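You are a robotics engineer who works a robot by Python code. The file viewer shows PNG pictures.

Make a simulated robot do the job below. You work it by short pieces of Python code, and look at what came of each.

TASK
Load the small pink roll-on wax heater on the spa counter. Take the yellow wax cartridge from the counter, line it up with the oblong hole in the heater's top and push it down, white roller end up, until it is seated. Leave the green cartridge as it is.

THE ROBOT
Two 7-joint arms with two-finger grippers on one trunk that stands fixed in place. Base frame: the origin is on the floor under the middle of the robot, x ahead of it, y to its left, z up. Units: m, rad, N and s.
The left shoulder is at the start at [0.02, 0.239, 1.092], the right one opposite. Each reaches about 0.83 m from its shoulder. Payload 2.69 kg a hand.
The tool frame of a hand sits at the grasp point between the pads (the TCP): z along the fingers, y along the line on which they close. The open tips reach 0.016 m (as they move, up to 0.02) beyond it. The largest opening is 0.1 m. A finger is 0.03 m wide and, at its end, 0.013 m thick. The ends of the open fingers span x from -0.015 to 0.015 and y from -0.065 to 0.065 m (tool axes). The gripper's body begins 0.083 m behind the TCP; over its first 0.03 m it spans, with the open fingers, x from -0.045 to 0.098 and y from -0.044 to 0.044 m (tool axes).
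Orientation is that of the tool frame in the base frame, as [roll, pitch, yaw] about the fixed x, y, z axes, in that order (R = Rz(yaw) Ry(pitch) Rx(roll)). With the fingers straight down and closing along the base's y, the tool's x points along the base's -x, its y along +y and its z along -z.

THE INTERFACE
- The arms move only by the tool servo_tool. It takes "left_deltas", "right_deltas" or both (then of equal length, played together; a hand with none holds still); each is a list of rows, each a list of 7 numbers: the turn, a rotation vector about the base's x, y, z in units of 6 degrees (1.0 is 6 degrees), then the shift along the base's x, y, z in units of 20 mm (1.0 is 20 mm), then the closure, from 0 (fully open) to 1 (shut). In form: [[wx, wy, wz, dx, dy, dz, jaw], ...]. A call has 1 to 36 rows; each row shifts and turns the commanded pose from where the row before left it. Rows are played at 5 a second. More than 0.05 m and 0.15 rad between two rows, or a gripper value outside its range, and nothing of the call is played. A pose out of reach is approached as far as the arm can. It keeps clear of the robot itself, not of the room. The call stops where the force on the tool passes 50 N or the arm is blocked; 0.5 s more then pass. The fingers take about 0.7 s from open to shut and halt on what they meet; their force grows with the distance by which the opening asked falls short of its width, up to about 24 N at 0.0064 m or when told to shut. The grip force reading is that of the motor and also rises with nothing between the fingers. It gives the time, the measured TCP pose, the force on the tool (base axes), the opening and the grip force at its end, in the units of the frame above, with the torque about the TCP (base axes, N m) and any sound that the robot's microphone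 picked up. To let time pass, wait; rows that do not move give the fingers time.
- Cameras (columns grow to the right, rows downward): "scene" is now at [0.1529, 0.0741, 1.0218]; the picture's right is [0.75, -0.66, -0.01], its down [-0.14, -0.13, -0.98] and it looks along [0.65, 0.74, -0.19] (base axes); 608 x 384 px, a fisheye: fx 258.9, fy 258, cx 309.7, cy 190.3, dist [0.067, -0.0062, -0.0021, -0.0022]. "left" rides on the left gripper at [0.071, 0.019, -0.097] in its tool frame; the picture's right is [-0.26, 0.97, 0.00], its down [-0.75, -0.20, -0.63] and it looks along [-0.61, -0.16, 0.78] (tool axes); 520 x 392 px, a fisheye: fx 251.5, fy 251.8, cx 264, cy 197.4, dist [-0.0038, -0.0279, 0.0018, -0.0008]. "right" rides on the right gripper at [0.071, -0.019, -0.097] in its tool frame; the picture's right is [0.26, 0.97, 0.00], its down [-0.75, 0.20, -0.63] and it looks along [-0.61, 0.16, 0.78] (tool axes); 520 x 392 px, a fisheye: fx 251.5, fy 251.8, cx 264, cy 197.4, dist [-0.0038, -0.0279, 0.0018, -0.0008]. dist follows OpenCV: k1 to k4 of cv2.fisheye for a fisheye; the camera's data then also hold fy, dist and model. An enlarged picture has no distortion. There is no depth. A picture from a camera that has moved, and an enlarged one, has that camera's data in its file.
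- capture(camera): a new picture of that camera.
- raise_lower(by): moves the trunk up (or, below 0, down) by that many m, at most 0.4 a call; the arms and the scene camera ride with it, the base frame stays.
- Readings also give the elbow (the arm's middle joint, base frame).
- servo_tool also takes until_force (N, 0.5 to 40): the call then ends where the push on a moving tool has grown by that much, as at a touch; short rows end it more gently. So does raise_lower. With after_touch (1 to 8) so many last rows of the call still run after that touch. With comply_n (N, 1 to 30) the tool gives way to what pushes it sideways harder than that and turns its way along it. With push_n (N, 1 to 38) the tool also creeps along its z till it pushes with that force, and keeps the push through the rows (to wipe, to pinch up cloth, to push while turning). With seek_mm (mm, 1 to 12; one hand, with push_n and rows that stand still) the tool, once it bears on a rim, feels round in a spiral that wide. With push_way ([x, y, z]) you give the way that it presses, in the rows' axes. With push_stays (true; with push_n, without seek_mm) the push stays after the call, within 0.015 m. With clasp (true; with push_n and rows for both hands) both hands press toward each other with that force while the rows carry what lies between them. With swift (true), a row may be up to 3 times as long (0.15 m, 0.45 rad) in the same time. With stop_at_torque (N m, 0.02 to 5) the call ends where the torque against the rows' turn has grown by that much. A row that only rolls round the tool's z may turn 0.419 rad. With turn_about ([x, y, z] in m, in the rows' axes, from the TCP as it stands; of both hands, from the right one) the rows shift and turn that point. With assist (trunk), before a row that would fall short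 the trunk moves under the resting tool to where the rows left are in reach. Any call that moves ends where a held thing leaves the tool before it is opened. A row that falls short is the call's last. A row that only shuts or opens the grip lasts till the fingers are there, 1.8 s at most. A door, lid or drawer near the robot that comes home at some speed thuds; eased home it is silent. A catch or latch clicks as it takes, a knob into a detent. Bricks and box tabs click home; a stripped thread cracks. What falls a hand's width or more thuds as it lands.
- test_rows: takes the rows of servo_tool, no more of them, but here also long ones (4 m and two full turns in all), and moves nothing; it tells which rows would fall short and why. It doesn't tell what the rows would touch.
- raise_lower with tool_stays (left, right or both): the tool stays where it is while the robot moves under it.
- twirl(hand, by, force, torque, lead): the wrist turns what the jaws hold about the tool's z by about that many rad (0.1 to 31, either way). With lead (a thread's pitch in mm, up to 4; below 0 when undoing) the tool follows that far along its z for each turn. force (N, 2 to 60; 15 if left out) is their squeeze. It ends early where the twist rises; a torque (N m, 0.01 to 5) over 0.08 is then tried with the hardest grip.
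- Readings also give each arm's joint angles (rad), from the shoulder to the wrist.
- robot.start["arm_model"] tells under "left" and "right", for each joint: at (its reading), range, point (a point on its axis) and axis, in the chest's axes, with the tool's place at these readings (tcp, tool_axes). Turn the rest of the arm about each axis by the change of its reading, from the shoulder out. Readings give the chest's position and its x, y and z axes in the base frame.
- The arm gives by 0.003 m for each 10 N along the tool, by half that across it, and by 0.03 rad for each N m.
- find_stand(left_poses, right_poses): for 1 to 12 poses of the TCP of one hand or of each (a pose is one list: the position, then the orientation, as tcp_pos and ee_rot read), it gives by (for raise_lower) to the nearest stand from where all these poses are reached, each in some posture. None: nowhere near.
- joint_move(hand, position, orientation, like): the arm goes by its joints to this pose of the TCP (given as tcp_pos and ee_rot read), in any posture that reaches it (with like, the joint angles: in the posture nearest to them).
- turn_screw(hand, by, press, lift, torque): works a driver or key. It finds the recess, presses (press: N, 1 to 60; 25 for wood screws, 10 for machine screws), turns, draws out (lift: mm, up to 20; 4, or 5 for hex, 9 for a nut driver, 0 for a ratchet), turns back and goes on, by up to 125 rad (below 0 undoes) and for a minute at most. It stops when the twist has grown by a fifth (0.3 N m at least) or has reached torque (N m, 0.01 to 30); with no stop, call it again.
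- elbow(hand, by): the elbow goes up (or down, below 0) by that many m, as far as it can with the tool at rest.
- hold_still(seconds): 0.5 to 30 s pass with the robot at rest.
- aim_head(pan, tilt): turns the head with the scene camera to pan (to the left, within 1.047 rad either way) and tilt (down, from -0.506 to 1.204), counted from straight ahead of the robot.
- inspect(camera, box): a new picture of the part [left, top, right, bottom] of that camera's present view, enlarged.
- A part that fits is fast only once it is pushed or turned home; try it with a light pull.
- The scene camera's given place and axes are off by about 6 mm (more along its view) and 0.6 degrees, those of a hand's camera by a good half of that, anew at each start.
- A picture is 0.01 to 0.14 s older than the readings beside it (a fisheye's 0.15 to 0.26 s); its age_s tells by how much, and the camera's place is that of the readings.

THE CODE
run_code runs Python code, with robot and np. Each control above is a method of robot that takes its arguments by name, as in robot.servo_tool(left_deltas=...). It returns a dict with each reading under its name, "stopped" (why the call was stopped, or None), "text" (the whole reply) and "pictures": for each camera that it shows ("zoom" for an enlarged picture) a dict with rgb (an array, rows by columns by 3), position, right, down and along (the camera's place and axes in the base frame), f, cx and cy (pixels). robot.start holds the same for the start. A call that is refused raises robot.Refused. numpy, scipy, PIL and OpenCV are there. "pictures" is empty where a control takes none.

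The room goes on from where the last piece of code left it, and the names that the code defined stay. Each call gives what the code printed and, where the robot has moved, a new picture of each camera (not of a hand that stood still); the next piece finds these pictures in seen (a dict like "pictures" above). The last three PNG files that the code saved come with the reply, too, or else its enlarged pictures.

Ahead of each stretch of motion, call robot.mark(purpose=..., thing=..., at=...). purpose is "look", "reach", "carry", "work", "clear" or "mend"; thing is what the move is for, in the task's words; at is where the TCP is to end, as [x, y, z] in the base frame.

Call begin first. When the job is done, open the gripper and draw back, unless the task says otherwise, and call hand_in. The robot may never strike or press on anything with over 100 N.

Request:
begin()

```text
The code runs in /workdir/runs/start0.
time: 0.0
left_tcp_pos: [0.2968, 0.3654, 1.2111]
left_ee_rot: [-3.139, -0.009, 3.139]
left_force: [-0.1, -0.7, -0.2]
left_ft_torque: [0.02, -0.02, 0.04]
left_width: 0.0997
left_grasp_force: 0.1
left_joint angles: [3.0, -0.386, -0.892, 1.789, 0.36, -1.566, -0.904]
left_elbow: [0.0818, 0.1424, 1.3931]
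right_tcp_pos: [0.3657, 0.0104, 1.18]
right_ee_rot: [-3.14, 0.001, -3.141]
right_force: [0.0, 0.4, 0.5]
right_ft_torque: [-0.01, 0.06, -0.02]
right_width: 0.0999
right_grasp_force: 0.0
right_joint angles: [2.327, 0.173, 1.564, 1.443, 2.286, 1.768, -1.801]
right_elbow: [0.2547, -0.2632, 1.3142]
trunk travel left (down, up): [-0.319, 0.371]
chest position: [0.0187, -0.0004, 1.0906]
chest axes: [[0.9999, -0.0003, -0.0172], [0.0003, 1.0, 0.0], [0.0172, 0.0, 0.9999]]
head pan, tilt: [0.848, 0.182]
at 0 s; pictures: scene, right, left
```

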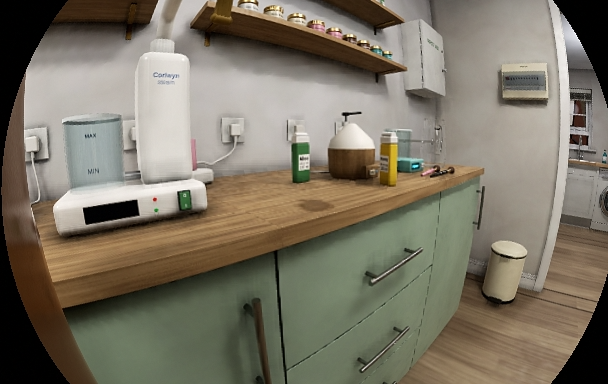

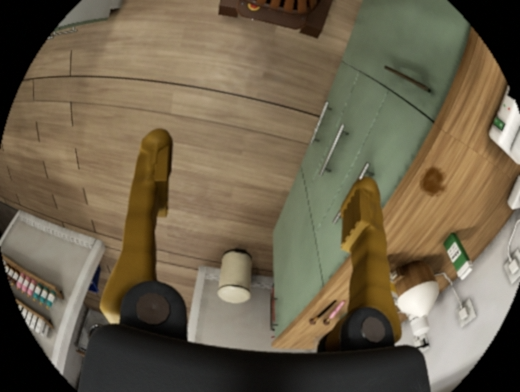

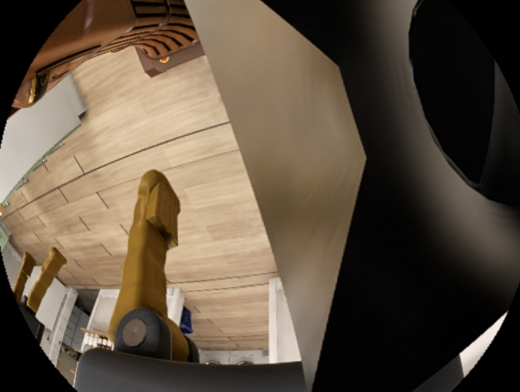

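```python
import json
s=robot.start
print(s.keys())
for k,p in s['pictures'].items():
    print(k,{a:(b if a!='rgb' else b.shape) for a,b in p.items()})
print(s['arm_model'])
r=robot.inspect(camera='scene',box=[130,90,290,220])
r=robot.inspect(camera='scene',box=[270,90,450,210])
```

```text
dict_keys(['stopped', 'text', 'time', 'left_tcp_pos', 'left_ee_rot', 'left_force', 'left_ft_torque', 'left_width', 'left_grasp_force', 'left_joint angles', 'left_elbow', 'right_tcp_pos', 'right_ee_rot', 'right_force', 'right_ft_torque', 'right_width', 'right_grasp_force', 'right_joint angles', 'right_elbow', 'trunk travel left (down, up)', 'chest position', 'chest axes', 'head pan, tilt', 'pictures', 'arm_model'])
scene {'position': array([0.1529, 0.0741, 1.0218]), 'right': array([ 0.75  , -0.6613, -0.0129]), 'down': array([-0.1358, -0.1349, -0.9815]), 'along': array([ 0.6473,  0.7379, -0.191 ]), 'f': 258.9, 'cx': 309.7, 'cy': 190.3, 'fy': 258.0, 'dist': array([ 0.067 , -0.0062, -0.0021, -0.0022]), 'model': 'fisheye', 'age_s': 0.181, 'rgb': (384, 608, 3)}
right {'position': array([ 0.2939, -0.0079,  1.2761]), 'right': array([-0.2574,  0.9663, -0.0024]), 'down': array([0.7514, 0.2018, 0.6283]), 'along': array([ 0.6076,  0.1599, -0.778 ]), 'f': 251.5, 'cx': 264.0, 'cy': 197.4, 'fy': 251.8, 'dist': array([-0.0038, -0.0279,  0.0018, -0.0008]), 'model': 'fisheye', 'age_s': 0.247, 'rgb': (392, 520, 3)}
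left {'position': array([0.2255, 0.3846, 1.308 ]), 'right': array([ 0.2579,  0.9661, -0.0039]), 'down': array([ 0.7566, -0.1995,  0.6227]), 'along': array([ 0.6009, -0.1636, -0.7824]), 'f': 251.5, 'cx': 264.0, 'cy': 197.4, 'fy': 251.8, 'dist': array([-0.0038, -0.0279,  0.0018, -0.0008]), 'model': 'fisheye', 'age_s': 0.2, 'rgb': (392, 520, 3)}
{'left': {'at': [3.0004, -0.38642, -0.89221, 1.78879, 0.35901, -1.56626, -0.9046], 'range': [[-1.15192, 2.96706], [-0.40143, 2.56563], [-2.56563, 2.56563], [0.03491, 2.51327], [-2.86234, 2.86234], [-2.00713, 2.00713], [-3.00197, 3.00197]], 'point': [[0.0012, 0.1698, 0.0005], [0.0012, 0.2388, 0.0005], [0.0123, 0.2023, 0.0894], [0.0576, 0.1386, 0.3031], [0.1241, 0.2071, 0.3319], [0.2493, 0.3661, 0.3339], [0.2507, 0.366, 0.2789]], 'axis': [[0.0, -1.0, 0.0], [-0.9923, 0.0, 0.1236], [-0.1145, 0.3768, -0.9192], [-0.7432, 0.5815, 0.331], [-0.6188, -0.7855, -0.0097], [0.7852, -0.6189, 0.0216], [-0.0258, 0.0022, 0.9997]], 'slides': [False, False, False, False, False, False, False], 'tcp': [0.2546, 0.3656, 0.129], 'tool_axes': [[-0.9997, 0.0011, -0.0258], [0.0012, 1.0, -0.0022], [0.0258, -0.0022, -0.9997]]}, 'right': {'at': [2.32635, 0.17226, 1.56294, 1.44339, 2.28621, 1.76732, -1.80031], 'range': [[-1.15192, 2.96706], [-0.40143, 2.56563], [-2.56563, 2.56563], [0.03491, 2.51327], [-2.86234, 2.86234], [-2.00713, 2.00713], [-3.00197, 3.00197]], 'point': [[0.0012, -0.1698, 0.0004], [0.0012, -0.2388, 0.0004], [0.0694, -0.2554, 0.067], [0.2324, -0.265, 0.2256], [0.2733, -0.1827, 0.2644], [0.3172, 0.0106, 0.305], [0.319, 0.0105, 0.25]], 'axis': [[0.0, -1.0, 0.0], [0.6981, 0.0, -0.716], [0.7054, -0.1714, 0.6878], [-0.6971, 0.0077, 0.7169], [0.2168, 0.9554, 0.2006], [-0.9731, 0.2279, -0.0338], [0.0341, -0.0023, -0.9994]], 'slides': [False, False, False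, False, False, False, False], 'tcp': [0.3242, 0.0102, 0.1001], 'tool_axes': [[-0.9994, 0.0004, -0.0341], [0.0005, 1.0, -0.0023], [0.0341, -0.0023, -0.9994]]}}
at 0 s; pictures: 002_zoom.png, 003_zoom.png
```

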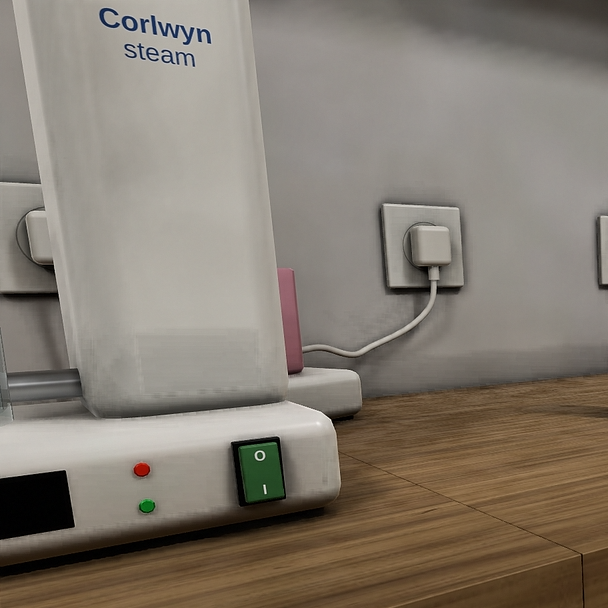

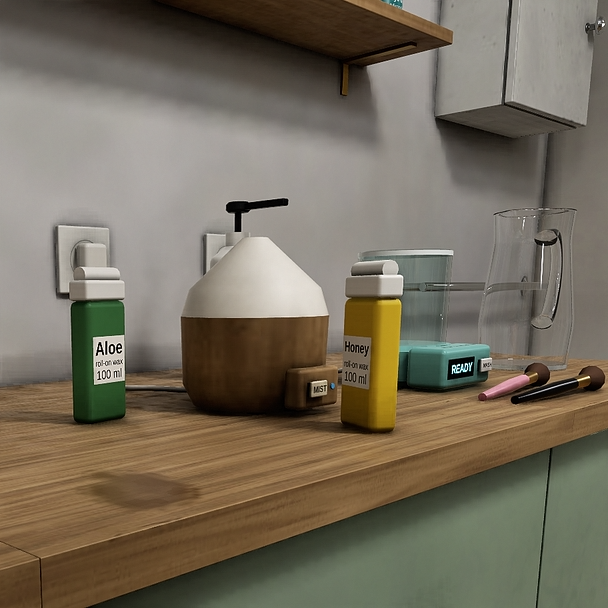

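```python
robot.mark(purpose='look',thing='pink wax heater and what stands around it',at=list(robot.start['left_tcp_pos']))
r=robot.aim_head(pan=1.0,tilt=-0.2)
print(r['text'])
```

```text
time: 1.2
left_tcp_pos: [0.2962, 0.3645, 1.2091]
left_ee_rot: [-3.138, -0.01, 3.139]
left_force: [-0.1, 0.1, 1.0]
left_ft_torque: [0.01, -0.03, 0.01]
left_width: 0.0997
left_grasp_force: 0.0
left_joint angles: [3.0, -0.389, -0.89, 1.792, 0.36, -1.566, -0.904]
left_elbow: [0.0811, 0.1361, 1.397]
right_tcp_pos: [0.3651, 0.009, 1.1794]
right_ee_rot: [-3.138, -0.001, -3.141]
right_force: [0.3, 0.8, 1.0]
right_ft_torque: [0.01, 0.01, -0.01]
right_width: 0.0999
right_grasp_force: 0.0
right_joint angles: [2.325, 0.175, 1.562, 1.447, 2.286, 1.768, -1.799]
right_elbow: [0.2555, -0.2635, 1.314]
trunk travel left (down, up): [-0.319, 0.371]
chest position: [0.0187, -0.0004, 1.0906]
chest axes: [[0.9999, -0.0003, -0.0172], [0.0003, 1.0, 0.0], [0.0172, 0.0, 0.9999]]
head pan, tilt: [0.801, -0.201]
cut short: leg 1
at 1 s; pictures: scene
```

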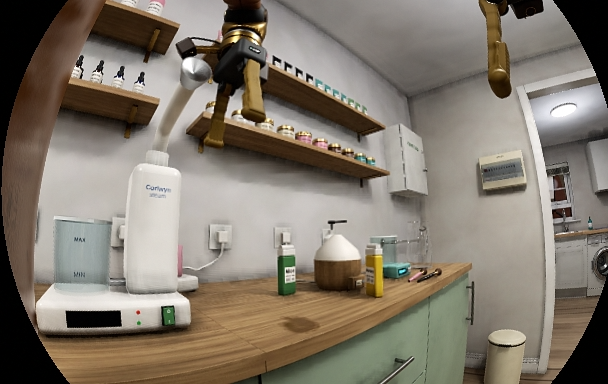

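```python
import cv2
from PIL import Image
from scipy.spatial.transform import Rotation as Rot
S0=robot.start['pictures']
S1=seen['scene']
def ray(p,u,v):
    if p.get('model')=='fisheye':
        K=np.array([[p['f'],0,p['cx']],[0,p.get('fy',p['f']),p['cy']],[0,0,1]])
        x=(u-p['cx'])/p['f']; y=(v-p['cy'])/p['fy']
        td=np.hypot(x,y); k=p['dist']; t=td
        for i in range(30):
            t-= (t*(1+k[0]*t**2+k[1]*t**4+k[2]*t**6+k[3]*t**8)-td)/(1+3*k[0]*t**2+5*k[1]*t**4+7*k[2]*t**6+9*k[3]*t**8)
        d=np.array([np.sin(t)*x/max(td,1e-9),np.sin(t)*y/max(td,1e-9),np.cos(t)])
    else:
        d=np.array([(u-p['cx'])/p['f'],(v-p['cy'])/p.get('fy',p['f']),1.]); d/=np.linalg.norm(d)
    w=d[0]*np.array(p['right'])+d[1]*np.array(p['down'])+d[2]*np.array(p['along'])
    return np.array(p['position']),w/np.linalg.norm(w)
def proj(p,X):
    X=np.atleast_2d(np.array(X,float))-np.array(p['position'])
    x=X@np.array(p['right']);y=X@np.array(p['down']);z=X@np.array(p['along'])
    if p.get('model')=='fisheye':
        r=np.hypot(x,y);t=np.arctan2(r,z);k=p['dist']
        td=t*(1+k[0]*t**2+k[1]*t**4+k[2]*t**6+k[3]*t**8)
        return np.c_[p['cx']+p['f']*td*x/r,p['cy']+p['fy']*td*y/r]
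    return np.c_[p['cx']+p['f']*x/z,p['cy']+p.get('fy',p['f'])*y/z]
def tri(*obs):
    A=np.zeros((3,3));b=np.zeros(3);rs=[]
    for p,u,v in obs:
        o,d=ray(p,u,v);M=np.eye(3)-np.outer(d,d);A+=M;b+=M@o;rs.append((o,M))
    X=np.linalg.solve(A,b)
    return X,[float(np.linalg.norm(M@(X-o))) for o,M in rs]
def onz(p,u,v,z):
    o,d=ray(p,u,v);return o+d*(z-o[2])/d[2]
def info(p): return {a:(np.round(b,4) if not isinstance(b,str) else b) for a,b in p.items() if a!='rgb'}
np.set_printoptions(precision=4,suppress=True)
print(info(S1))
Z={}
def zoom(name,cam,box):
    r=robot.inspect(camera=cam,box=box);Z[name]=r['pictures']['zoom'];return Z[name]
zoom('noz','scene',[120,0,300,180])
zoom('r1','right',[360,180,520,360])
print(info(Z['noz']),info(Z['r1']))
```

```text
{'position': array([0.1501, 0.0639, 1.058 ]), 'right': array([ 0.7182, -0.6957, -0.0123]), 'down': array([ 0.1214,  0.1428, -0.9823]), 'along': array([0.6851, 0.704 , 0.1871]), 'f': np.float64(258.9), 'cx': np.float64(309.7), 'cy': np.float64(190.3), 'fy': np.float64(258.0), 'dist': array([ 0.067 , -0.0062, -0.0021, -0.0022]), 'model': 'fisheye', 'age_s': np.float64(0.194)}
{'position': array([0.1501, 0.0639, 1.058 ]), 'right': array([ 0.7182, -0.6957, -0.0123]), 'down': array([ 0.1214,  0.1428, -0.9823]), 'along': array([0.6851, 0.704 , 0.1871]), 'f': np.float64(590.6), 'cx': np.float64(628.6), 'cy': np.float64(631.4), 'age_s': np.float64(0.194)} {'position': array([ 0.2932, -0.0083,  1.2774]), 'right': array([-0.2565,  0.9666, -0.0032]), 'down': array([0.7518, 0.2015, 0.6279]), 'along': array([ 0.6075,  0.1586, -0.7783]), 'f': np.float64(229.5), 'cx': np.float64(27.6), 'cy': np.float64(27.6), 'age_s': np.float64(0.259)}
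at 1 s; pictures: 006_zoom.png, 007_zoom.png
```

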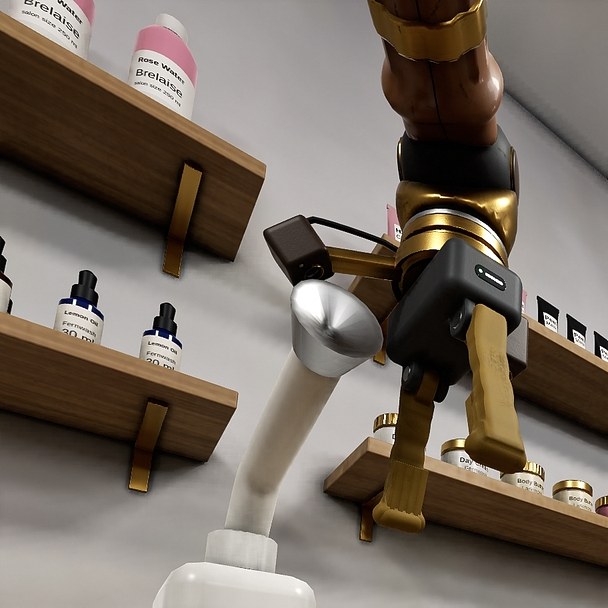

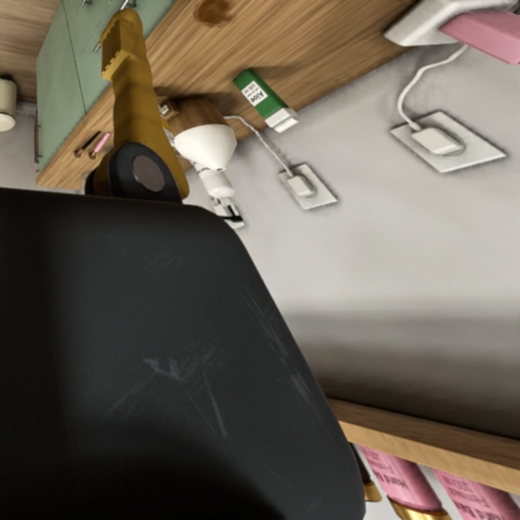

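```python
R1=robot.capture(camera='right')['pictures']['right']
L1=robot.capture(camera='left')['pictures']['left']
def rect(p,u,v,f=700,size=700,up=(0,0,1),save=None):
    # virtual pinhole looking at pixel u,v
    o,a=ray(p,u,v)
    r=np.cross(a,up);r/=np.linalg.norm(r);d=np.cross(a,r)
    q=dict(position=o,right=r,down=d,along=a,f=f,cx=size/2,cy=size/2)
    uu,vv=np.meshgrid(np.arange(size),np.arange(size))
    D=((uu.ravel()-size/2)/f)[:,None]*r+((vv.ravel()-size/2)/f)[:,None]*d+a
    m=proj(p,o+D).astype(np.float32)
    q['rgb']=cv2.remap(p['rgb'],m[:,0].reshape(size,size),m[:,1].reshape(size,size),cv2.INTER_CUBIC)
    if save: Image.fromarray(q['rgb']).save(save)
    return q
Q1=rect(R1,480,190,f=600,size=900,save='a.png')
zoom('r2','right',[440,110,520,230])
Image.fromarray(Z['r2']['rgb']).save('b.png')
Image.fromarray(L1['rgb']).save('c.png')
```

```text
at 1 s; pictures: a.png, b.png, c.png
```

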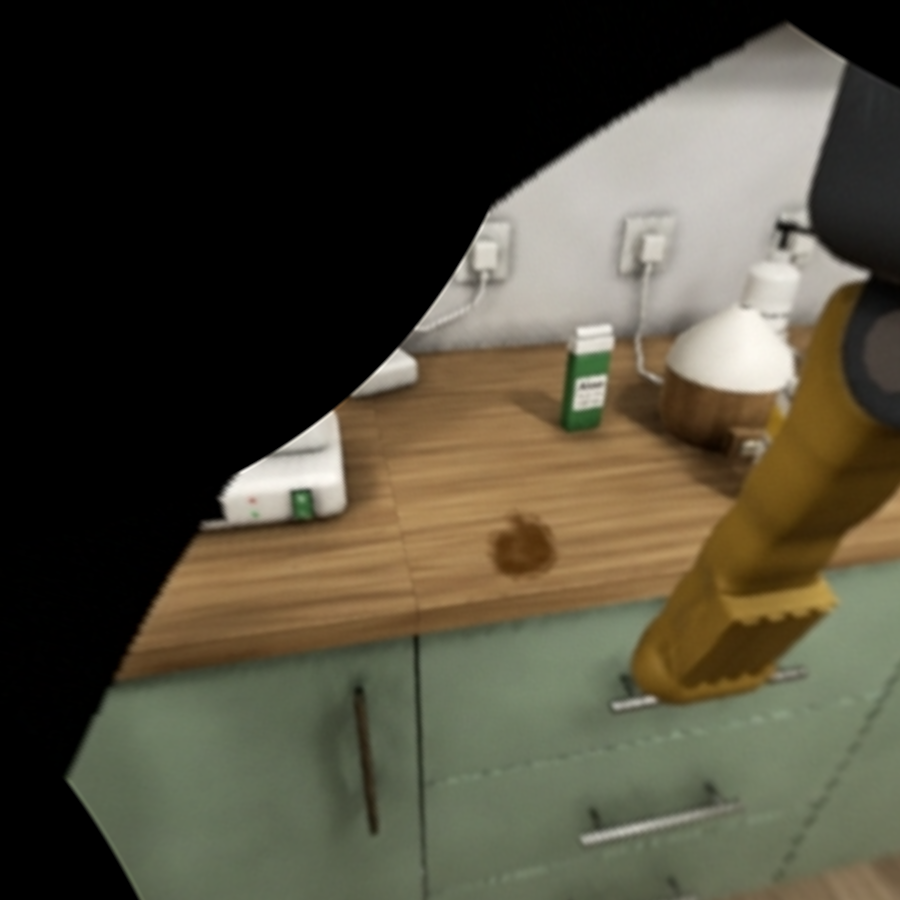

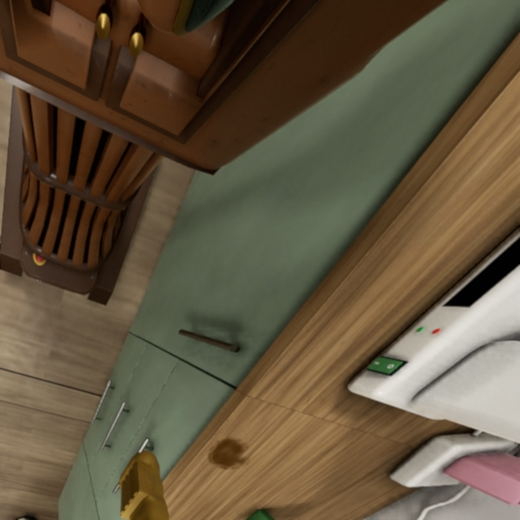

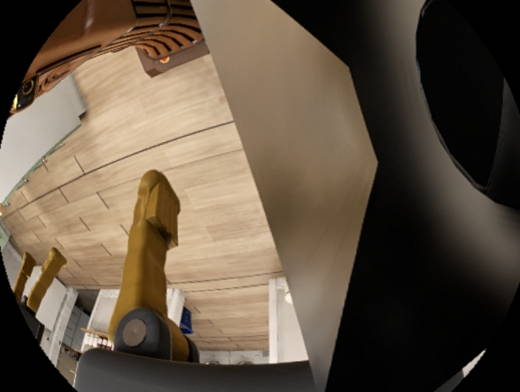

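```python
zoom('r3','right',[490,160,520,210])
zoom('y1','scene',[345,235,405,305])
zoom('h1','scene',[150,230,220,310])
for k in ['r3','y1','h1','r2']: print(k,info(Z[k]))
# features
print('switch',tri((S0['scene'],185,200),(S1,168,316),(Q1,302,505)))
print('green top',tri((S0['scene'],301,133),(S1,287,244),(Q1,595,328)))
print('green base',tri((S0['scene'],302,182),(S1,288,295),(Q1,582,430)))
print('stain',tri((S0['scene'],316,205),(S1,298,325),(Q1,523,547)))
print('plug',tri((S0['scene'],236,129),(S1,222,237),(Q1,486,256)))
```

```text
r3 {'position': array([ 0.2932, -0.0083,  1.2774]), 'right': array([-0.2565,  0.9666, -0.0032]), 'down': array([0.7518, 0.2015, 0.6279]), 'along': array([ 0.6075,  0.1586, -0.7783]), 'f': np.float64(1039.5), 'cx': np.float64(-1365.1), 'cy': np.float64(351.8), 'age_s': np.float64(0.259)}
y1 {'position': array([0.1501, 0.0639, 1.058 ]), 'right': array([ 0.7182, -0.6957, -0.0123]), 'down': array([ 0.1214,  0.1428, -0.9823]), 'along': array([0.6851, 0.704 , 0.1871]), 'f': np.float64(1941.2), 'cx': np.float64(-222.9), 'cy': np.float64(-340.7), 'age_s': np.float64(0.194)}
h1 {'position': array([0.1501, 0.0639, 1.058 ]), 'right': array([ 0.7182, -0.6957, -0.0123]), 'down': array([ 0.1214,  0.1428, -0.9823]), 'along': array([0.6851, 0.704 , 0.1871]), 'f': np.float64(1537.3), 'cx': np.float64(1148.2), 'cy': np.float64(-246.0), 'age_s': np.float64(0.194)}
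r2 {'position': array([ 0.2932, -0.0083,  1.2774]), 'right': array([-0.2565,  0.9666, -0.0032]), 'down': array([0.7518, 0.2015, 0.6279]), 'along': array([ 0.6075,  0.1586, -0.7783]), 'f': np.float64(219.1), 'cx': np.float64(50.1), 'cy': np.float64(469.6), 'age_s': np.float64(0.259)}
switch (array([0.2478, 0.4718, 0.9377]), [0.0011388696143732173, 0.001181026309742652, 0.0004984963952540431])
green top (array([0.5867, 0.6005, 1.0435]), [0.0014825205084917485, 0.001699866133587312, 0.00023010478693178692])
green base (array([0.5864, 0.599 , 0.9109]), [0.001356049134360774, 0.0016792045686487525, 0.00035309691700654677])
stain (array([0.4477, 0.3996, 0.9093]), [0.0037931132136562826, 0.0029845490338929292, 0.002130997092245182])
plug (array([0.5265, 0.8657, 1.065 ]), [0.0028061162813355456, 0.0032380277239118915, 0.000533167851634097])
at 1 s; pictures: 011_zoom.png, 012_zoom.png, 013_zoom.png
```

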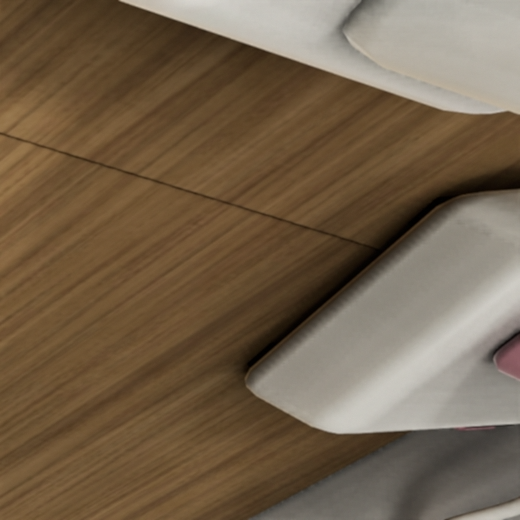

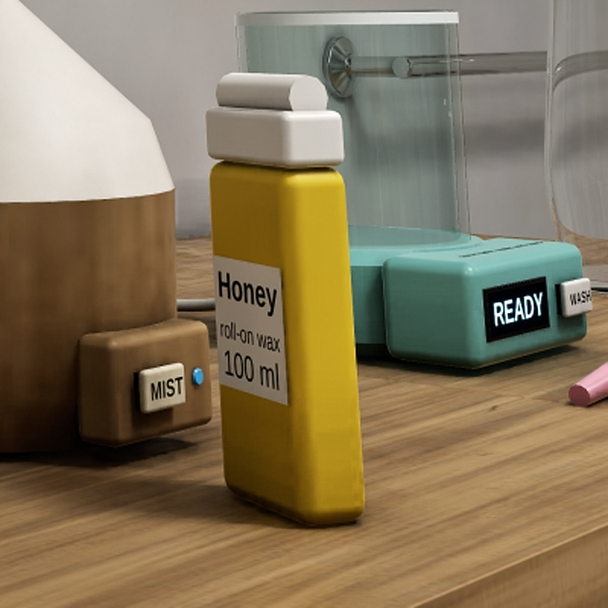

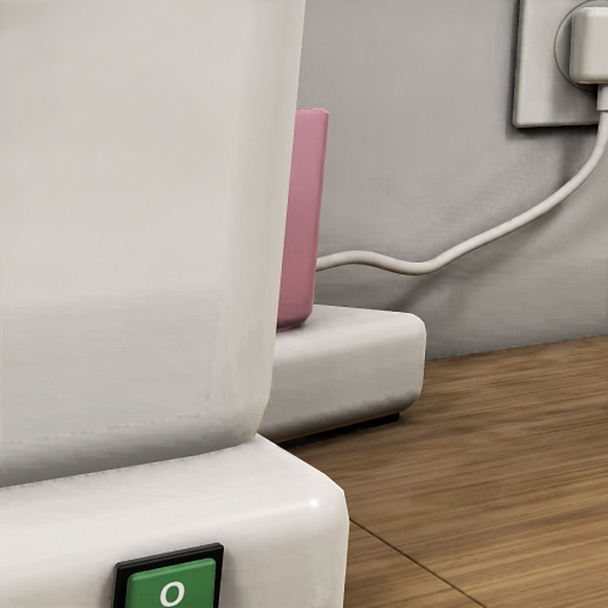

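```python
for i,b in enumerate([[500,130,520,250],[510,100,520,290],[512,150,520,230]]):
    try:
        z=zoom('rr%d'%i,'right',b);print(info(z))
    except Exception as e: print(e)
```

```text
{'position': array([ 0.2932, -0.0083,  1.2774]), 'right': array([-0.2565,  0.9666, -0.0032]), 'down': array([0.7518, 0.2015, 0.6279]), 'along': array([ 0.6075,  0.1586, -0.7783]), 'f': np.float64(590.3), 'cx': np.float64(-728.1), 'cy': np.float64(295.4), 'age_s': np.float64(0.259)}
{'position': array([ 0.2932, -0.0083,  1.2774]), 'right': array([-0.2565,  0.9666, -0.0032]), 'down': array([0.7518, 0.2015, 0.6279]), 'along': array([ 0.6075,  0.1586, -0.7783]), 'f': np.float64(121.2), 'cx': np.float64(259.8), 'cy': np.float64(259.8), 'age_s': np.float64(0.259)}
{'position': array([ 0.2932, -0.0083,  1.2774]), 'right': array([-0.2565,  0.9666, -0.0032]), 'down': array([0.7518, 0.2015, 0.6279]), 'along': array([ 0.6075,  0.1586, -0.7783]), 'f': np.float64(913.3), 'cx': np.float64(-1322.5), 'cy': np.float64(310.3), 'age_s': np.float64(0.259)}
at 1 s; pictures: 014_zoom.png, 015_zoom.png, 016_zoom.png
```

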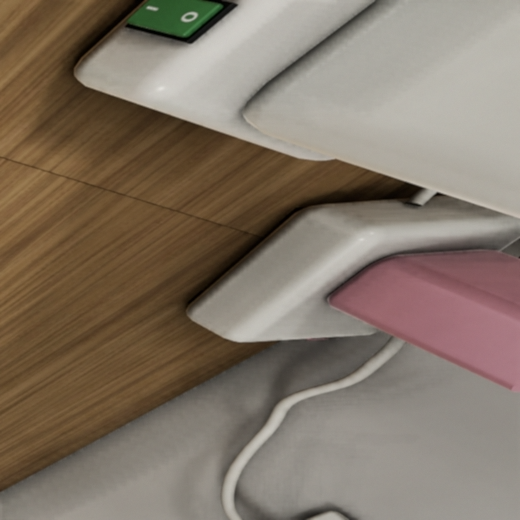

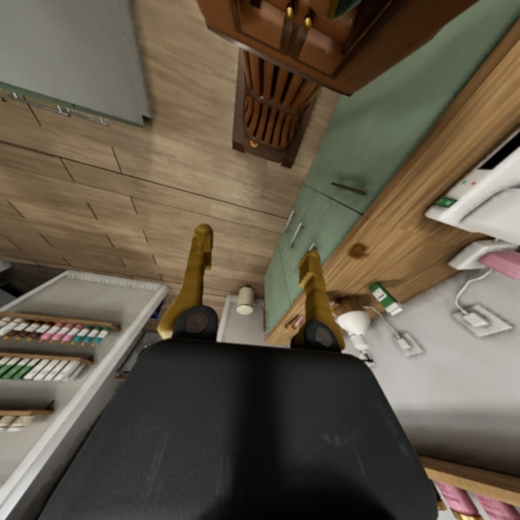

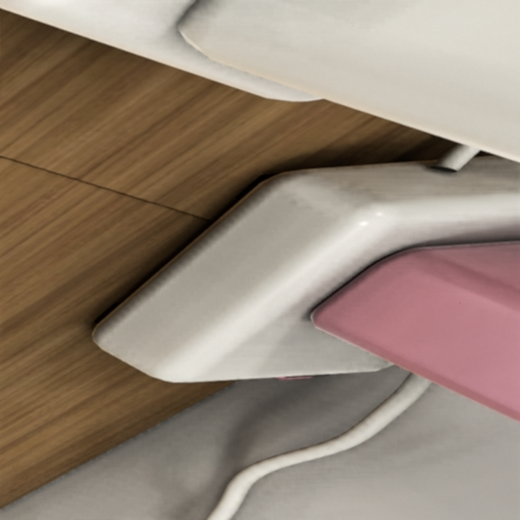

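```python
zc=0.91
print('base corners',onz(Z['rr0'],188,312,zc+.004),onz(Z['rr0'],300,210,zc+.004))
print('base right corner tri',tri((Z['rr0'],190,316),(Z['h1'],421,400)))
print('pink right bottom',tri((Z['rr0'],330,300),(Z['h1'],311,318)))
print('pink right top ~',[ (lambda o,d:o+d*(y-o[1])/d[1])(*ray(Z['h1'],328,110)) for y in (0.68,0.7,0.72)])
print('steamer base front right',tri((Z['rr0'],76,72),(S1,191,326)))
print('steamer base back right top',onz(Z['rr0'],320,160,0.96))
print('column front right bottom',tri((Z['rr0'],247,120),(Z['h1'],258,432)))
for nm,uv in dict(a=(226,490),b=(308,527),c=(363,517)).items(): print('yellow',nm,onz(Z['y1'],*uv,zc))
print('counter edge',onz(Q1,415,608,zc),onz(Q1,130,655,zc),onz(Q1,880,535,zc))
print('wall',onz(Q1,500,349,zc))
def ony(p,u,v,y):
    o,d=ray(p,u,v);return o+d*(y-o[1])/d[1]
for y in (0.88,0.9):
  print('shelf R wall corner',ony(Z['noz'],325,493,y),'shelf L wall corner',ony(Z['noz'],212,463,y),'upper',ony(Z['noz'],237,260,y))
for y in (0.72,0.74,0.76):
  print('shelf R front corner',ony(Z['noz'],365,453,y),'shelf L front corner',ony(Z['noz'],236,408,y),'upper',ony(Z['noz'],265,180,y))
for y in (0.38,0.40,0.42): print('nozzle centre',ony(Z['noz'],335,322,y),ony(Z['noz'],382,340,y),ony(Z['noz'],310,281,y))
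for y in (0.52,0.55,0.58): print('column top',ony(Z['noz'],240,570,y),ony(Z['noz'],275,540,y))
zoom('st','scene',[100,40,240,200])
```

```text
base corners [0.4026 0.7817 0.914 ] [0.3148 0.7449 0.914 ]
base right corner tri (array([0.406 , 0.7769, 0.9167]), [0.00314593942755955, 0.0031459394275594704])
pink right bottom (array([0.358 , 0.7676, 0.9563]), [0.0023724890895377936, 0.002372489089537752])
pink right top ~ [array([0.3336, 0.68  , 1.0392]), array([0.3395, 0.7   , 1.0386]), array([0.3455, 0.72  , 1.038 ])]
steamer base front right (array([0.2859, 0.487 , 0.9133]), [0.0031018290586910953, 0.0031018290586911548])
steamer base back right top [0.2862 0.6171 0.96  ]
column front right bottom (array([0.2812, 0.543 , 0.961 ]), [0.0012604352592667884, 0.0012604352592665165])
yellow a [0.7162 0.4427 0.91  ]
yellow b [0.6925 0.3987 0.91  ]
yellow c [0.7143 0.3929 0.91  ]
counter edge [0.3366 0.3462 0.91  ] [0.1182 0.3422 0.91  ] [0.7878 0.3496 0.91  ]
wall [0.5605 0.8841 0.91  ]
shelf R wall corner [0.3783 0.88   1.3942] shelf L wall corner [0.2518 0.88   1.3945] upper [0.2507 0.88   1.6749]
shelf R wall corner [0.3839 0.9    1.4025] shelf L wall corner [0.2543 0.9    1.4028] upper [0.2531 0.9    1.69  ]
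shelf R front corner [0.3716 0.72   1.3885] shelf L front corner [0.2455 0.72   1.3923] upper [0.2464 0.72   1.6643]
shelf R front corner [0.3783 0.74   1.3986] shelf L front corner [0.2484 0.74   1.4025] upper [0.2493 0.74   1.6827]
shelf R front corner [0.3851 0.76   1.4086] shelf L front corner [0.2513 0.76   1.4127] upper [0.2523 0.76   1.7012]
nozzle centre [0.2358 0.38   1.2875] [0.2614 0.38   1.2896] [0.2218 0.38   1.3048]
nozzle centre [0.2413 0.4    1.302 ] [0.2684 0.4    1.3042] [0.2264 0.4    1.3204]
nozzle centre [0.2467 0.42   1.3165] [0.2755 0.42   1.3189] [0.2309 0.42   1.336 ]
column top [0.2296 0.52   1.1762] [0.2482 0.52   1.2019]
column top [0.2348 0.55   1.184 ] [0.2547 0.55   1.2113]
column top [0.2401 0.58   1.1918] [0.2611 0.58   1.2208]
at 1 s; pictures: 017_zoom.png
```

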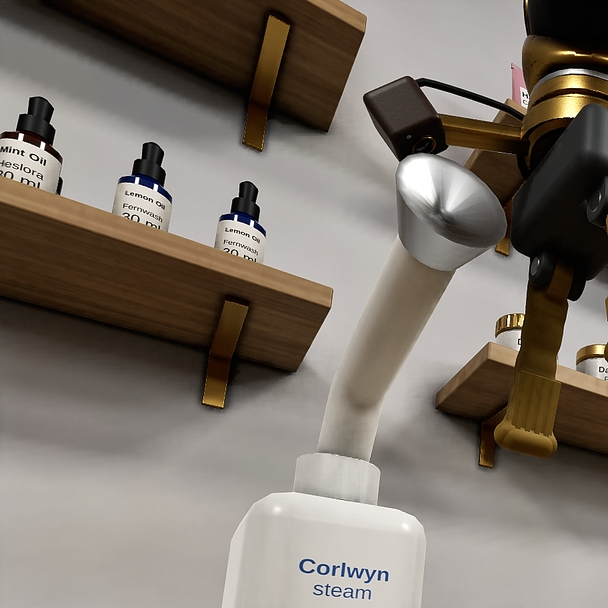

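```python
AM=robot.start['arm_model']['left']
q0=np.array(AM['at']);PT=np.array(AM['point']);AX=np.array(AM['axis']);AX/=np.linalg.norm(AX,axis=1)[:,None]
RNG=np.array(AM['range'])
CH=np.array(robot.start['chest position']);CA=np.array(robot.start['chest axes']).T
def fk(q,dz=0,ch=None,ca=None):
    ch=CH+[0,0,dz] if ch is None else ch; ca=CA if ca is None else ca
    R=np.eye(3);t=np.zeros(3);pts=[]
    for i in range(7):
        pts.append(R@PT[i]+t)
        Ri=Rot.from_rotvec(AX[i]*(q[i]-q0[i])).as_matrix()
        t=R@(PT[i]-Ri@PT[i])+t;R=R@Ri
    pts.append(R@np.array(AM['tcp'])+t)
    return np.array(pts)@ca.T+ch, ca@R@np.array(AM['tool_axes']).T
cur=robot.capture(camera='scene')
print(cur['text'])
P,Rm=fk(q0);print(P,Rm)
tcp=np.array([0.2962,0.3645,1.2091]);Rt=Rot.from_euler('xyz',[-3.138,-0.01,3.139]).as_matrix()
im=Z['noz']['rgb'].copy()
for X,c in [(tcp+Rt@[0,0.056,0.016],(255,0,0)),(tcp+Rt@[0,-0.056,0.016],(255,0,0)),(tcp+Rt@[0.071,0.019,-0.097],(0,255,255)),(tcp+Rt@[0,0,-0.15],(255,0,0)),(tcp+Rt@[0,0,-0.205],(255,0,0)),(P[5],(0,255,0)),(P[6],(0,255,0)),(P[7],(0,255,0))]:
    u=proj(Z['noz'],X)[0];cv2.circle(im,(int(u[0]),int(u[1])),4,c,-1)
Image.fromarray(im).save('a.png')
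for uv in [(328,300),(385,257),(500,250)]: print(onz(Z['rr0'],*uv,0.955))
for uv in [(310,317),(400,251),(520,243)]: print(onz(Z['rr2'],*uv,0.955))
for uv in [(170,381),(365,222),(395,365),(295,378)]: print('base top',onz(Z['rr2'],*uv,0.953))
```

```text
taken
[[0.02   0.1694 1.0911]
 [0.02   0.2384 1.0911]
 [0.0326 0.2019 1.1798]
 [0.0815 0.1382 1.3927]
 [0.1486 0.2067 1.4203]
 [0.2738 0.3656 1.4202]
 [0.2743 0.3655 1.3652]
 [0.2756 0.3651 1.2152]] [[-1.      0.0015  0.0086]
 [ 0.0014  1.     -0.0022]
 [-0.0086 -0.0022 -1.    ]]
[0.3571 0.7736 0.955 ]
[0.3225 0.7607 0.955 ]
[0.2994 0.8252 0.955 ]
[0.3571 0.7726 0.955 ]
[0.3225 0.7609 0.955 ]
[0.3066 0.804  0.955 ]
base top [0.402  0.7658 0.953 ]
base top [0.3166 0.7308 0.953 ]
base top [0.3671 0.8555 0.953 ]
base top [0.3851 0.8211 0.953 ]
at 1 s; pictures: a.png
```

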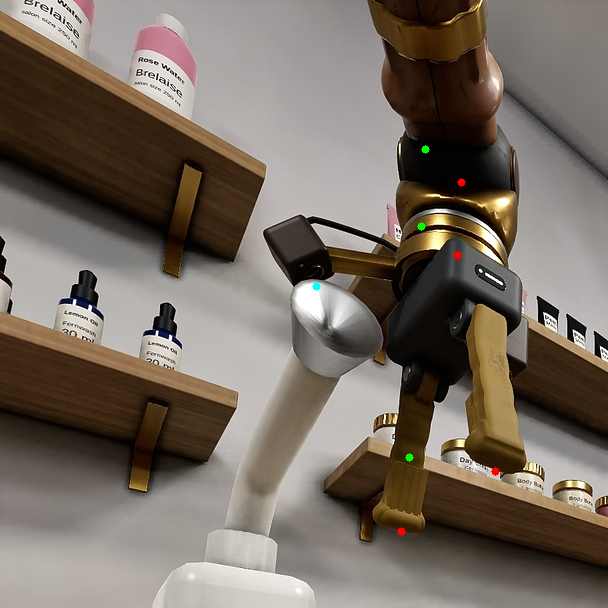

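```python
zoom('yb','scene',[358,274,392,302])
zoom('yt','scene',[358,238,390,264])
zoom('g','right',[436,226,480,284])
```

```text
at 1 s; pictures: 019_zoom.png, 020_zoom.png, 021_zoom.png
```

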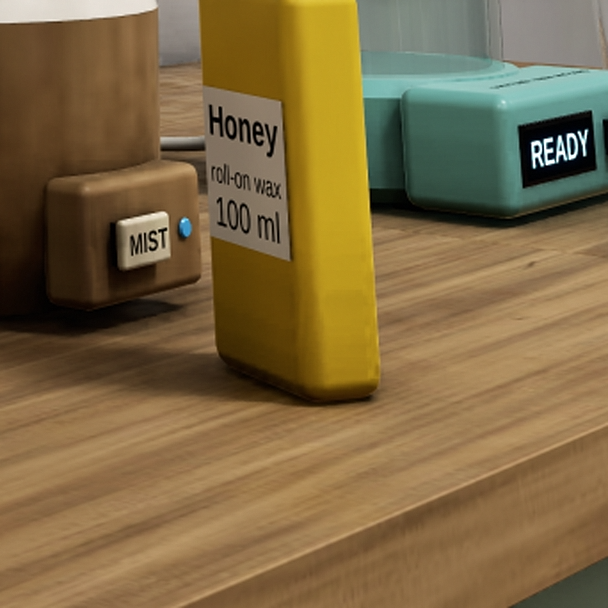

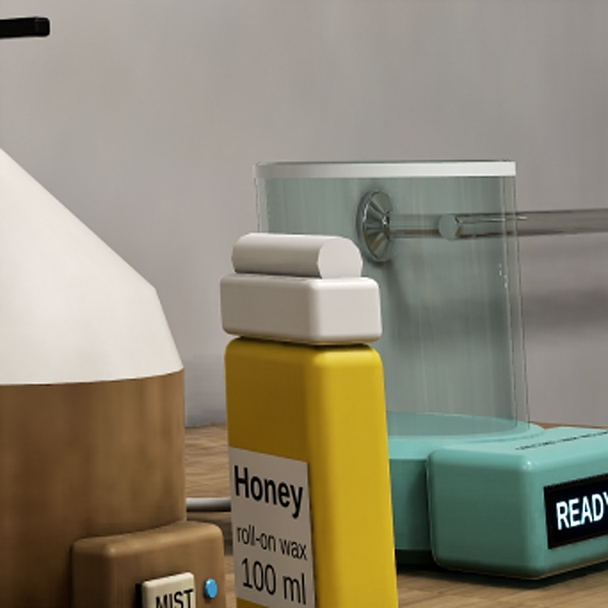

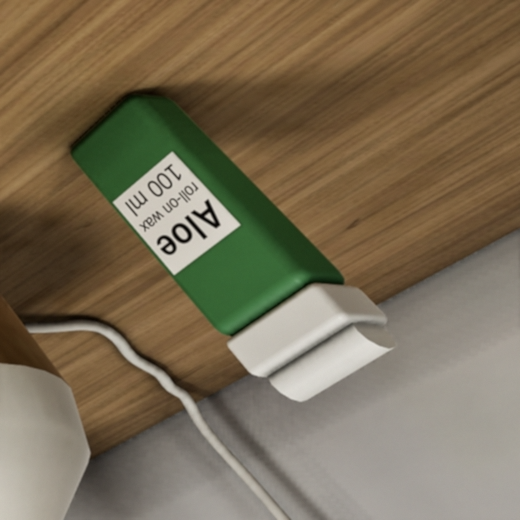

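```python
zoom('gs','scene',[258,236,318,302])
zoom('yr','right',[360,250,420,320])
```

```text
at 1 s; pictures: 022_zoom.png, 023_zoom.png
```

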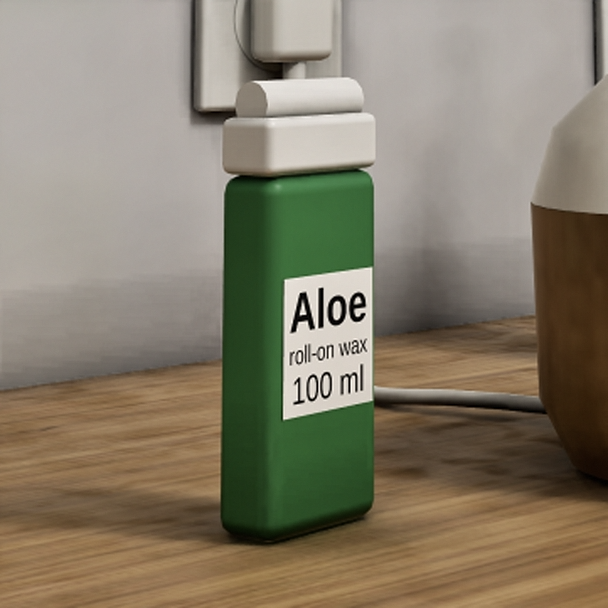

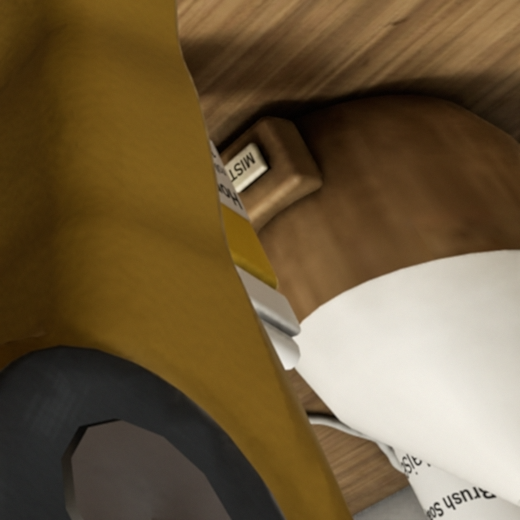

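```python
from scipy.optimize import least_squares
G=[]
for a,b in [((284,279),(240,224)),((373,267),(175,275)),((373,401),(113,201)),((283,420),(172,151))]:
    X,e=tri((Z['gs'],*a),(Z['g'],*b));G.append(X);print(X,e)
G=np.array(G);print(np.linalg.norm(G[0]-G[1]),np.linalg.norm(G[1]-G[2]),np.linalg.norm(G[2]-G[3]),np.linalg.norm(G[3]-G[0]))
print('yellow TL',tri((Z['y1'],213,256),(Z['yr'],249,220)))
print('mist',tri((Z['y1'],166,388),(Z['yr'],243,167)))
def atrange(p,u,v,xy):
    o,d=ray(p,u,v);return o+d*np.linalg.norm(np.array(xy)-o[:2])/np.linalg.norm(d[:2])
for v in (80,117,177,279,420,541): print(v,atrange(Z['gs'],284,v,G[0,:2]))
obs=np.array([(213,256),(281,268),(289,406),(221,385)])
def lab(x,w,h):
    u=np.array([np.cos(x[3]),np.sin(x[3]),0]);c=x[:3];k=np.array([0,0,1])
    return np.array([c+u*w/2+k*h/2,c-u*w/2+k*h/2,c-u*w/2-k*h/2,c+u*w/2-k*h/2])
for w,h in [(0.04,0.04),(0.042,0.04),(0.042,0.042)]:
    s=least_squares(lambda x:(proj(Z['y1'],lab(x,w,h))-obs).ravel(),[0.7,0.42,0.96,1.1]);print(s.x,np.degrees(s.x[3]),s.fun)
```

```text
[0.5692 0.5913 0.9851] [0.0017787276089659397, 0.0017787276089657126]
[0.6084 0.5965 0.9852] [0.0022722594311137146, 0.0022722594311133187]
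[0.6076 0.5958 0.9454] [0.002351577606446059, 0.002351577606445851]
[0.5695 0.5921 0.945 ] [0.002047468957677243, 0.0020474689576771166]
0.03949877655236932 0.039818260617654096 0.03826775313305666 0.04013131890140898
yellow TL (array([0.7073, 0.4393, 0.985 ]), [0.0023196738298399684, 0.0023196738298400924])
mist (array([0.7347, 0.4804, 0.9363]), [0.003119979027500488, 0.003119979027500477])
80 [0.5701 0.5906 1.0424]
117 [0.5701 0.5906 1.0314]
177 [0.5702 0.5905 1.0137]
279 [0.5703 0.5904 0.984 ]
420 [0.5705 0.5903 0.9439]
541 [0.5707 0.5901 0.9101]
[0.7006 0.4202 0.9638 1.1134] 63.79510796068337 [ 0.5813 -0.7789  0.0235  0.9216  0.0634  0.4286 -0.6666 -0.654 ]
[0.7015 0.4208 0.9636 1.0861] 62.23007589683543 [ 0.5612 -1.1106  0.0524  1.4267  0.0937  0.9572 -0.7098 -1.4277]
[0.7281 0.438  0.9591 1.1134] 63.795108100465065 [ 0.5813 -0.7789  0.0235  0.9216  0.0634  0.4286 -0.6666 -0.654 ]
at 1 s; pictures: none, as the robot has not moved
```

```python
def Rtool(az,tilt):
    a=np.radians(az);t=np.radians(tilt)
    z=np.array([np.cos(a)*np.cos(t),np.sin(a)*np.cos(t),-np.sin(t)])
    x=np.array([np.cos(a)*np.sin(t),np.sin(a)*np.sin(t),np.cos(t)])
    return np.c_[x,np.cross(z,x),z]
def eul(R): return Rot.from_matrix(R).as_euler('xyz')
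def mkrows(Ps,Rs,J):
    rows=[]
    for i in range(1,len(Ps)):
        w=Rot.from_matrix(Rs[i]@Rs[i-1].T).as_rotvec()/np.radians(6)
        rows.append([float(v) for v in (*w,*((Ps[i]-Ps[i-1])/0.02),J[i] if np.ndim(J) else J)])
    return rows
def ss(t): t=np.clip(t,0,1);return t*t*(3-2*t)
def bez(C,t):
    C=[np.array(c,float) for c in C]
    while len(C)>1: C=[a+(b-a)*t for a,b in zip(C,C[1:])]
    return C[0]
def slerp(Ra,Rb,t): return Rot.from_rotvec(Rot.from_matrix(Rb@Ra.T).as_rotvec()*t).as_matrix()@Ra
TH=22
Yc=np.array([0.7114,0.4149,1.023]);Rg=Rtool(64,TH)
pre=Yc-0.085*Rg[:,2]
N=28
ts=np.linspace(0,1,N+1)
Ps=[bez([tcp,tcp+[0.08,-0.08,0],pre+[-0.1,-0.05,0.04],pre],ss(t)) for t in ts]
def trap(t,a=0.2):
    t=np.clip(t,0,1);v=1/(1-a)
    return v*t*t/(2*a) if t<a else (1-v*(1-t)**2/(2*a) if t>1-a else v*(t-a/2))
Rs=[slerp(Rt,Rg,trap((t-0.2)/0.8)) for t in ts]
rows1=mkrows(Ps,Rs,[0.25*ss((t-0.3)/0.5) for t in ts])
print(np.abs(np.linalg.norm(np.array(rows1)[:,:3],axis=1)).max()*np.radians(6))
t=robot.test_rows(left_deltas=rows1);print({k:v for k,v in t.items() if k!='pictures'})
Hc=np.array([0.33,0.797,1.165]);Rh=Rtool(110,TH)
t=robot.test_rows(left_deltas=rows1+mkrows([pre,Yc,Yc+[-0.03,0,0.1],np.array([0.47,0.6,1.165]),Hc,Hc-[0,0,0.1]],[Rg,Rg,Rg,Rtool(95,TH),Rh,Rh],0.5));print(t['text'])
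print(robot.find_stand(left_poses=[[*Yc,*eul(Rg)],[*Hc,*eul(Rh)]])['text'])
OFF=np.array([0.021,0,-0.004])
def swivel(P):
    s,e,w=P[1],P[3],P[5];n=(w-s)/np.linalg.norm(w-s)
    r=np.cross(n,[0,0,1]);r/=np.linalg.norm(r);u=np.cross(r,n)
    return np.degrees(np.arctan2((e-s)@u,(e-s)@r))
def ik(p,R,qi,sw=None,dz=0,off=OFF):
    def f(q):
        P,Rm=fk(q,dz)
        r=[*(P[7]+off-p)*100,*Rot.from_matrix(Rm@R.T).as_rotvec()*20,*(q-qi)*0.05]
        if sw is not None: r.append((swivel(P)-sw)*0.05)
        return r
    return least_squares(f,np.clip(qi,RNG[:,0]+1e-3,RNG[:,1]-1e-3),bounds=(RNG[:,0],RNG[:,1])).x
q=q0.copy()
for i,(p,R) in enumerate(zip(Ps,Rs)):
    q=ik(p,R,q);P,_=fk(q)
    if i%4==0: print(i,p,q.round(2),P[3].round(3),P[5].round(3),round(swivel(P)))
for p,R in [(Yc,Rg),(Hc,Rh),(Hc-[0,0,0.1],Rh)]:
    for sw in (-30,0,30):
        qq=ik(p,R,q,sw);P,_=fk(qq);print(p,sw,qq.round(2),P[3].round(3),P[5].round(3),np.linalg.norm(P[7]+OFF-p).round(4))
```

```text
0.12435773190550758
{'stopped': None, 'text': 'every row is in reach', 'every row is in reach': ''}
every row is in reach
by: None
0 [0.2962 0.3645 1.2091] [ 2.97 -0.4  -0.92  1.79  0.37 -1.59 -0.93] [0.091 0.134 1.389] [0.278 0.366 1.418] 56
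4 [0.3106 0.352  1.2081] [ 2.97 -0.4  -0.87  1.76  0.39 -1.59 -0.87] [0.092 0.133 1.389] [0.292 0.353 1.417] 55
8 [0.3563 0.3271 1.1971] [ 2.91 -0.4  -0.75  1.68  0.4  -1.56 -0.79] [0.111 0.131 1.383] [0.342 0.319 1.406] 53
12 [0.4332 0.3087 1.1675] [ 2.73 -0.4  -0.56  1.47  0.22 -1.48 -0.86] [0.163 0.127 1.359] [0.436 0.248 1.366] 52
16 [0.5255 0.3068 1.1251] [ 2.46 -0.4  -0.5   1.2  -0.01 -1.4  -1.  ] [0.231 0.125 1.309] [0.523 0.19  1.296] 52
20 [0.6072 0.3195 1.0859] [ 2.2  -0.4  -0.53  0.98 -0.24 -1.26 -1.22] [0.279 0.127 1.25 ] [0.575 0.161 1.22 ] 51
24 [0.6593 0.3361 1.0621] [ 2.12 -0.4  -0.5   1.04 -0.55 -0.97 -1.37] [0.291 0.125 1.228] [0.579 0.163 1.158] 54
28 [0.6769 0.3441 1.0548] [ 2.12 -0.4  -0.49  1.11 -0.72 -0.81 -1.39] [0.292 0.125 1.226] [0.573 0.173 1.136] 54
[0.7114 0.4149 1.023 ] -30 [ 1.38 -0.35 -2.13  0.87  1.19 -0.93 -2.24] [0.329 0.152 1.046] [0.607 0.244 1.104] 0.0
[0.7114 0.4149 1.023 ] 0 [ 1.59 -0.4  -1.57  0.86  0.59 -0.76 -2.04] [0.328 0.14  1.098] [0.608 0.244 1.104] 0.0007
[0.7114 0.4149 1.023 ] 30 [ 1.81 -0.35 -1.01  0.87 -0.13 -0.7  -1.72] [0.326 0.152 1.15 ] [0.607 0.244 1.104] 0.0
[0.33  0.797 1.165] -30 [ 1.54  0.32 -2.15  1.22  1.33 -1.02 -2.68] [0.318 0.364 1.099] [0.374 0.618 1.246] 0.0
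[0.33  0.797 1.165] 0 [ 1.82  0.21 -1.79  1.22  0.78 -0.75 -2.49] [0.318 0.334 1.173] [0.374 0.618 1.246] 0.0
[0.33  0.797 1.165] 30 [ 2.11  0.2  -1.41  1.22  0.   -0.63 -2.04] [0.288 0.332 1.246] [0.374 0.618 1.246] 0.0
[0.33  0.797 1.065] -30 [ 1.35  0.25 -2.    1.34  1.39 -0.91 -2.62] [0.32  0.346 1.036] [0.374 0.618 1.146] 0.0
[0.33  0.797 1.065] 0 [ 1.66  0.18 -1.65  1.34  0.82 -0.6  -2.4 ] [0.331 0.324 1.12 ] [0.374 0.618 1.146] 0.0
[0.33  0.797 1.065] 30 [ 1.97  0.21 -1.29  1.34 -0.11 -0.48 -1.78] [0.308 0.333 1.204] [0.374 0.618 1.146] 0.0
at 1 s; pictures: scene
```

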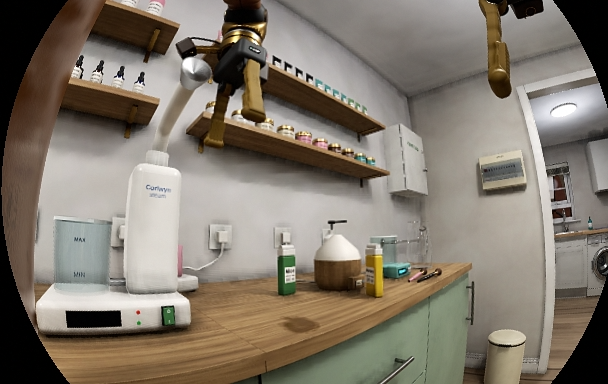

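```python
rowsR=mkrows([np.array([0,-0.08,0])*ss(t/0.5) for t in ts],[np.eye(3)]*(N+1),0.0)
robot.mark(purpose='reach',thing='yellow wax cartridge',at=[float(v) for v in pre])
r=robot.servo_tool(left_deltas=rows1,right_deltas=rowsR)
print(r['text']);print(pre,eul(Rg))
P,Rm=fk(np.array(r['left_joint angles']),ch=np.array(r['chest position']),ca=np.array(r['chest axes']).T);print(P,swivel(P))
```

```text
time: 8.0
left_tcp_pos: [0.675, 0.3454, 1.0566]
left_ee_rot: [3.134, -1.182, 1.129]
left_force: [0.1, 0.4, -0.6]
left_ft_torque: [-0.01, -0.03, -0.01]
left_width: 0.0761
left_grasp_force: 0.1
left_joint angles: [2.176, -0.293, -0.281, 1.105, -0.974, -0.908, -1.286]
left_elbow: [0.2933, 0.1542, 1.244]
right_tcp_pos: [0.3628, -0.0709, 1.1799]
right_ee_rot: [-3.138, 0.001, 3.14]
right_force: [-0.4, 0.2, -0.8]
right_ft_torque: [0.0, -0.01, 0.03]
right_width: 0.0999
right_grasp_force: 0.1
right_joint angles: [2.332, 0.407, 1.562, 1.627, 2.281, 1.801, -1.84]
right_elbow: [0.2431, -0.339, 1.3007]
left joints allow a turn about the tool's z of: [1.745, -0.175]
right joints allow a turn about the tool's z of: [5.411, -1.222]
trunk travel left (down, up): [-0.319, 0.371]
chest position: [0.0187, 0.0005, 1.0897]
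chest axes: [[0.9999, -0.0001, -0.0172], [0.0001, 1.0, 0.0], [0.0172, 0.0, 0.9999]]
head pan, tilt: [0.801, -0.201]
[0.6769 0.3441 1.0548] [ 3.1416 -1.1868  1.117 ]
[[0.0199 0.1703 1.0902]
 [0.0199 0.2393 1.0902]
 [0.0961 0.2113 1.1429]
 [0.2918 0.154  1.2438]
 [0.3903 0.153  1.228 ]
 [0.5727 0.1747 1.1429]
 [0.5953 0.2205 1.1225]
 [0.6568 0.3455 1.0669]] 67.20139032110333
at 8 s; pictures: scene, right, left
```

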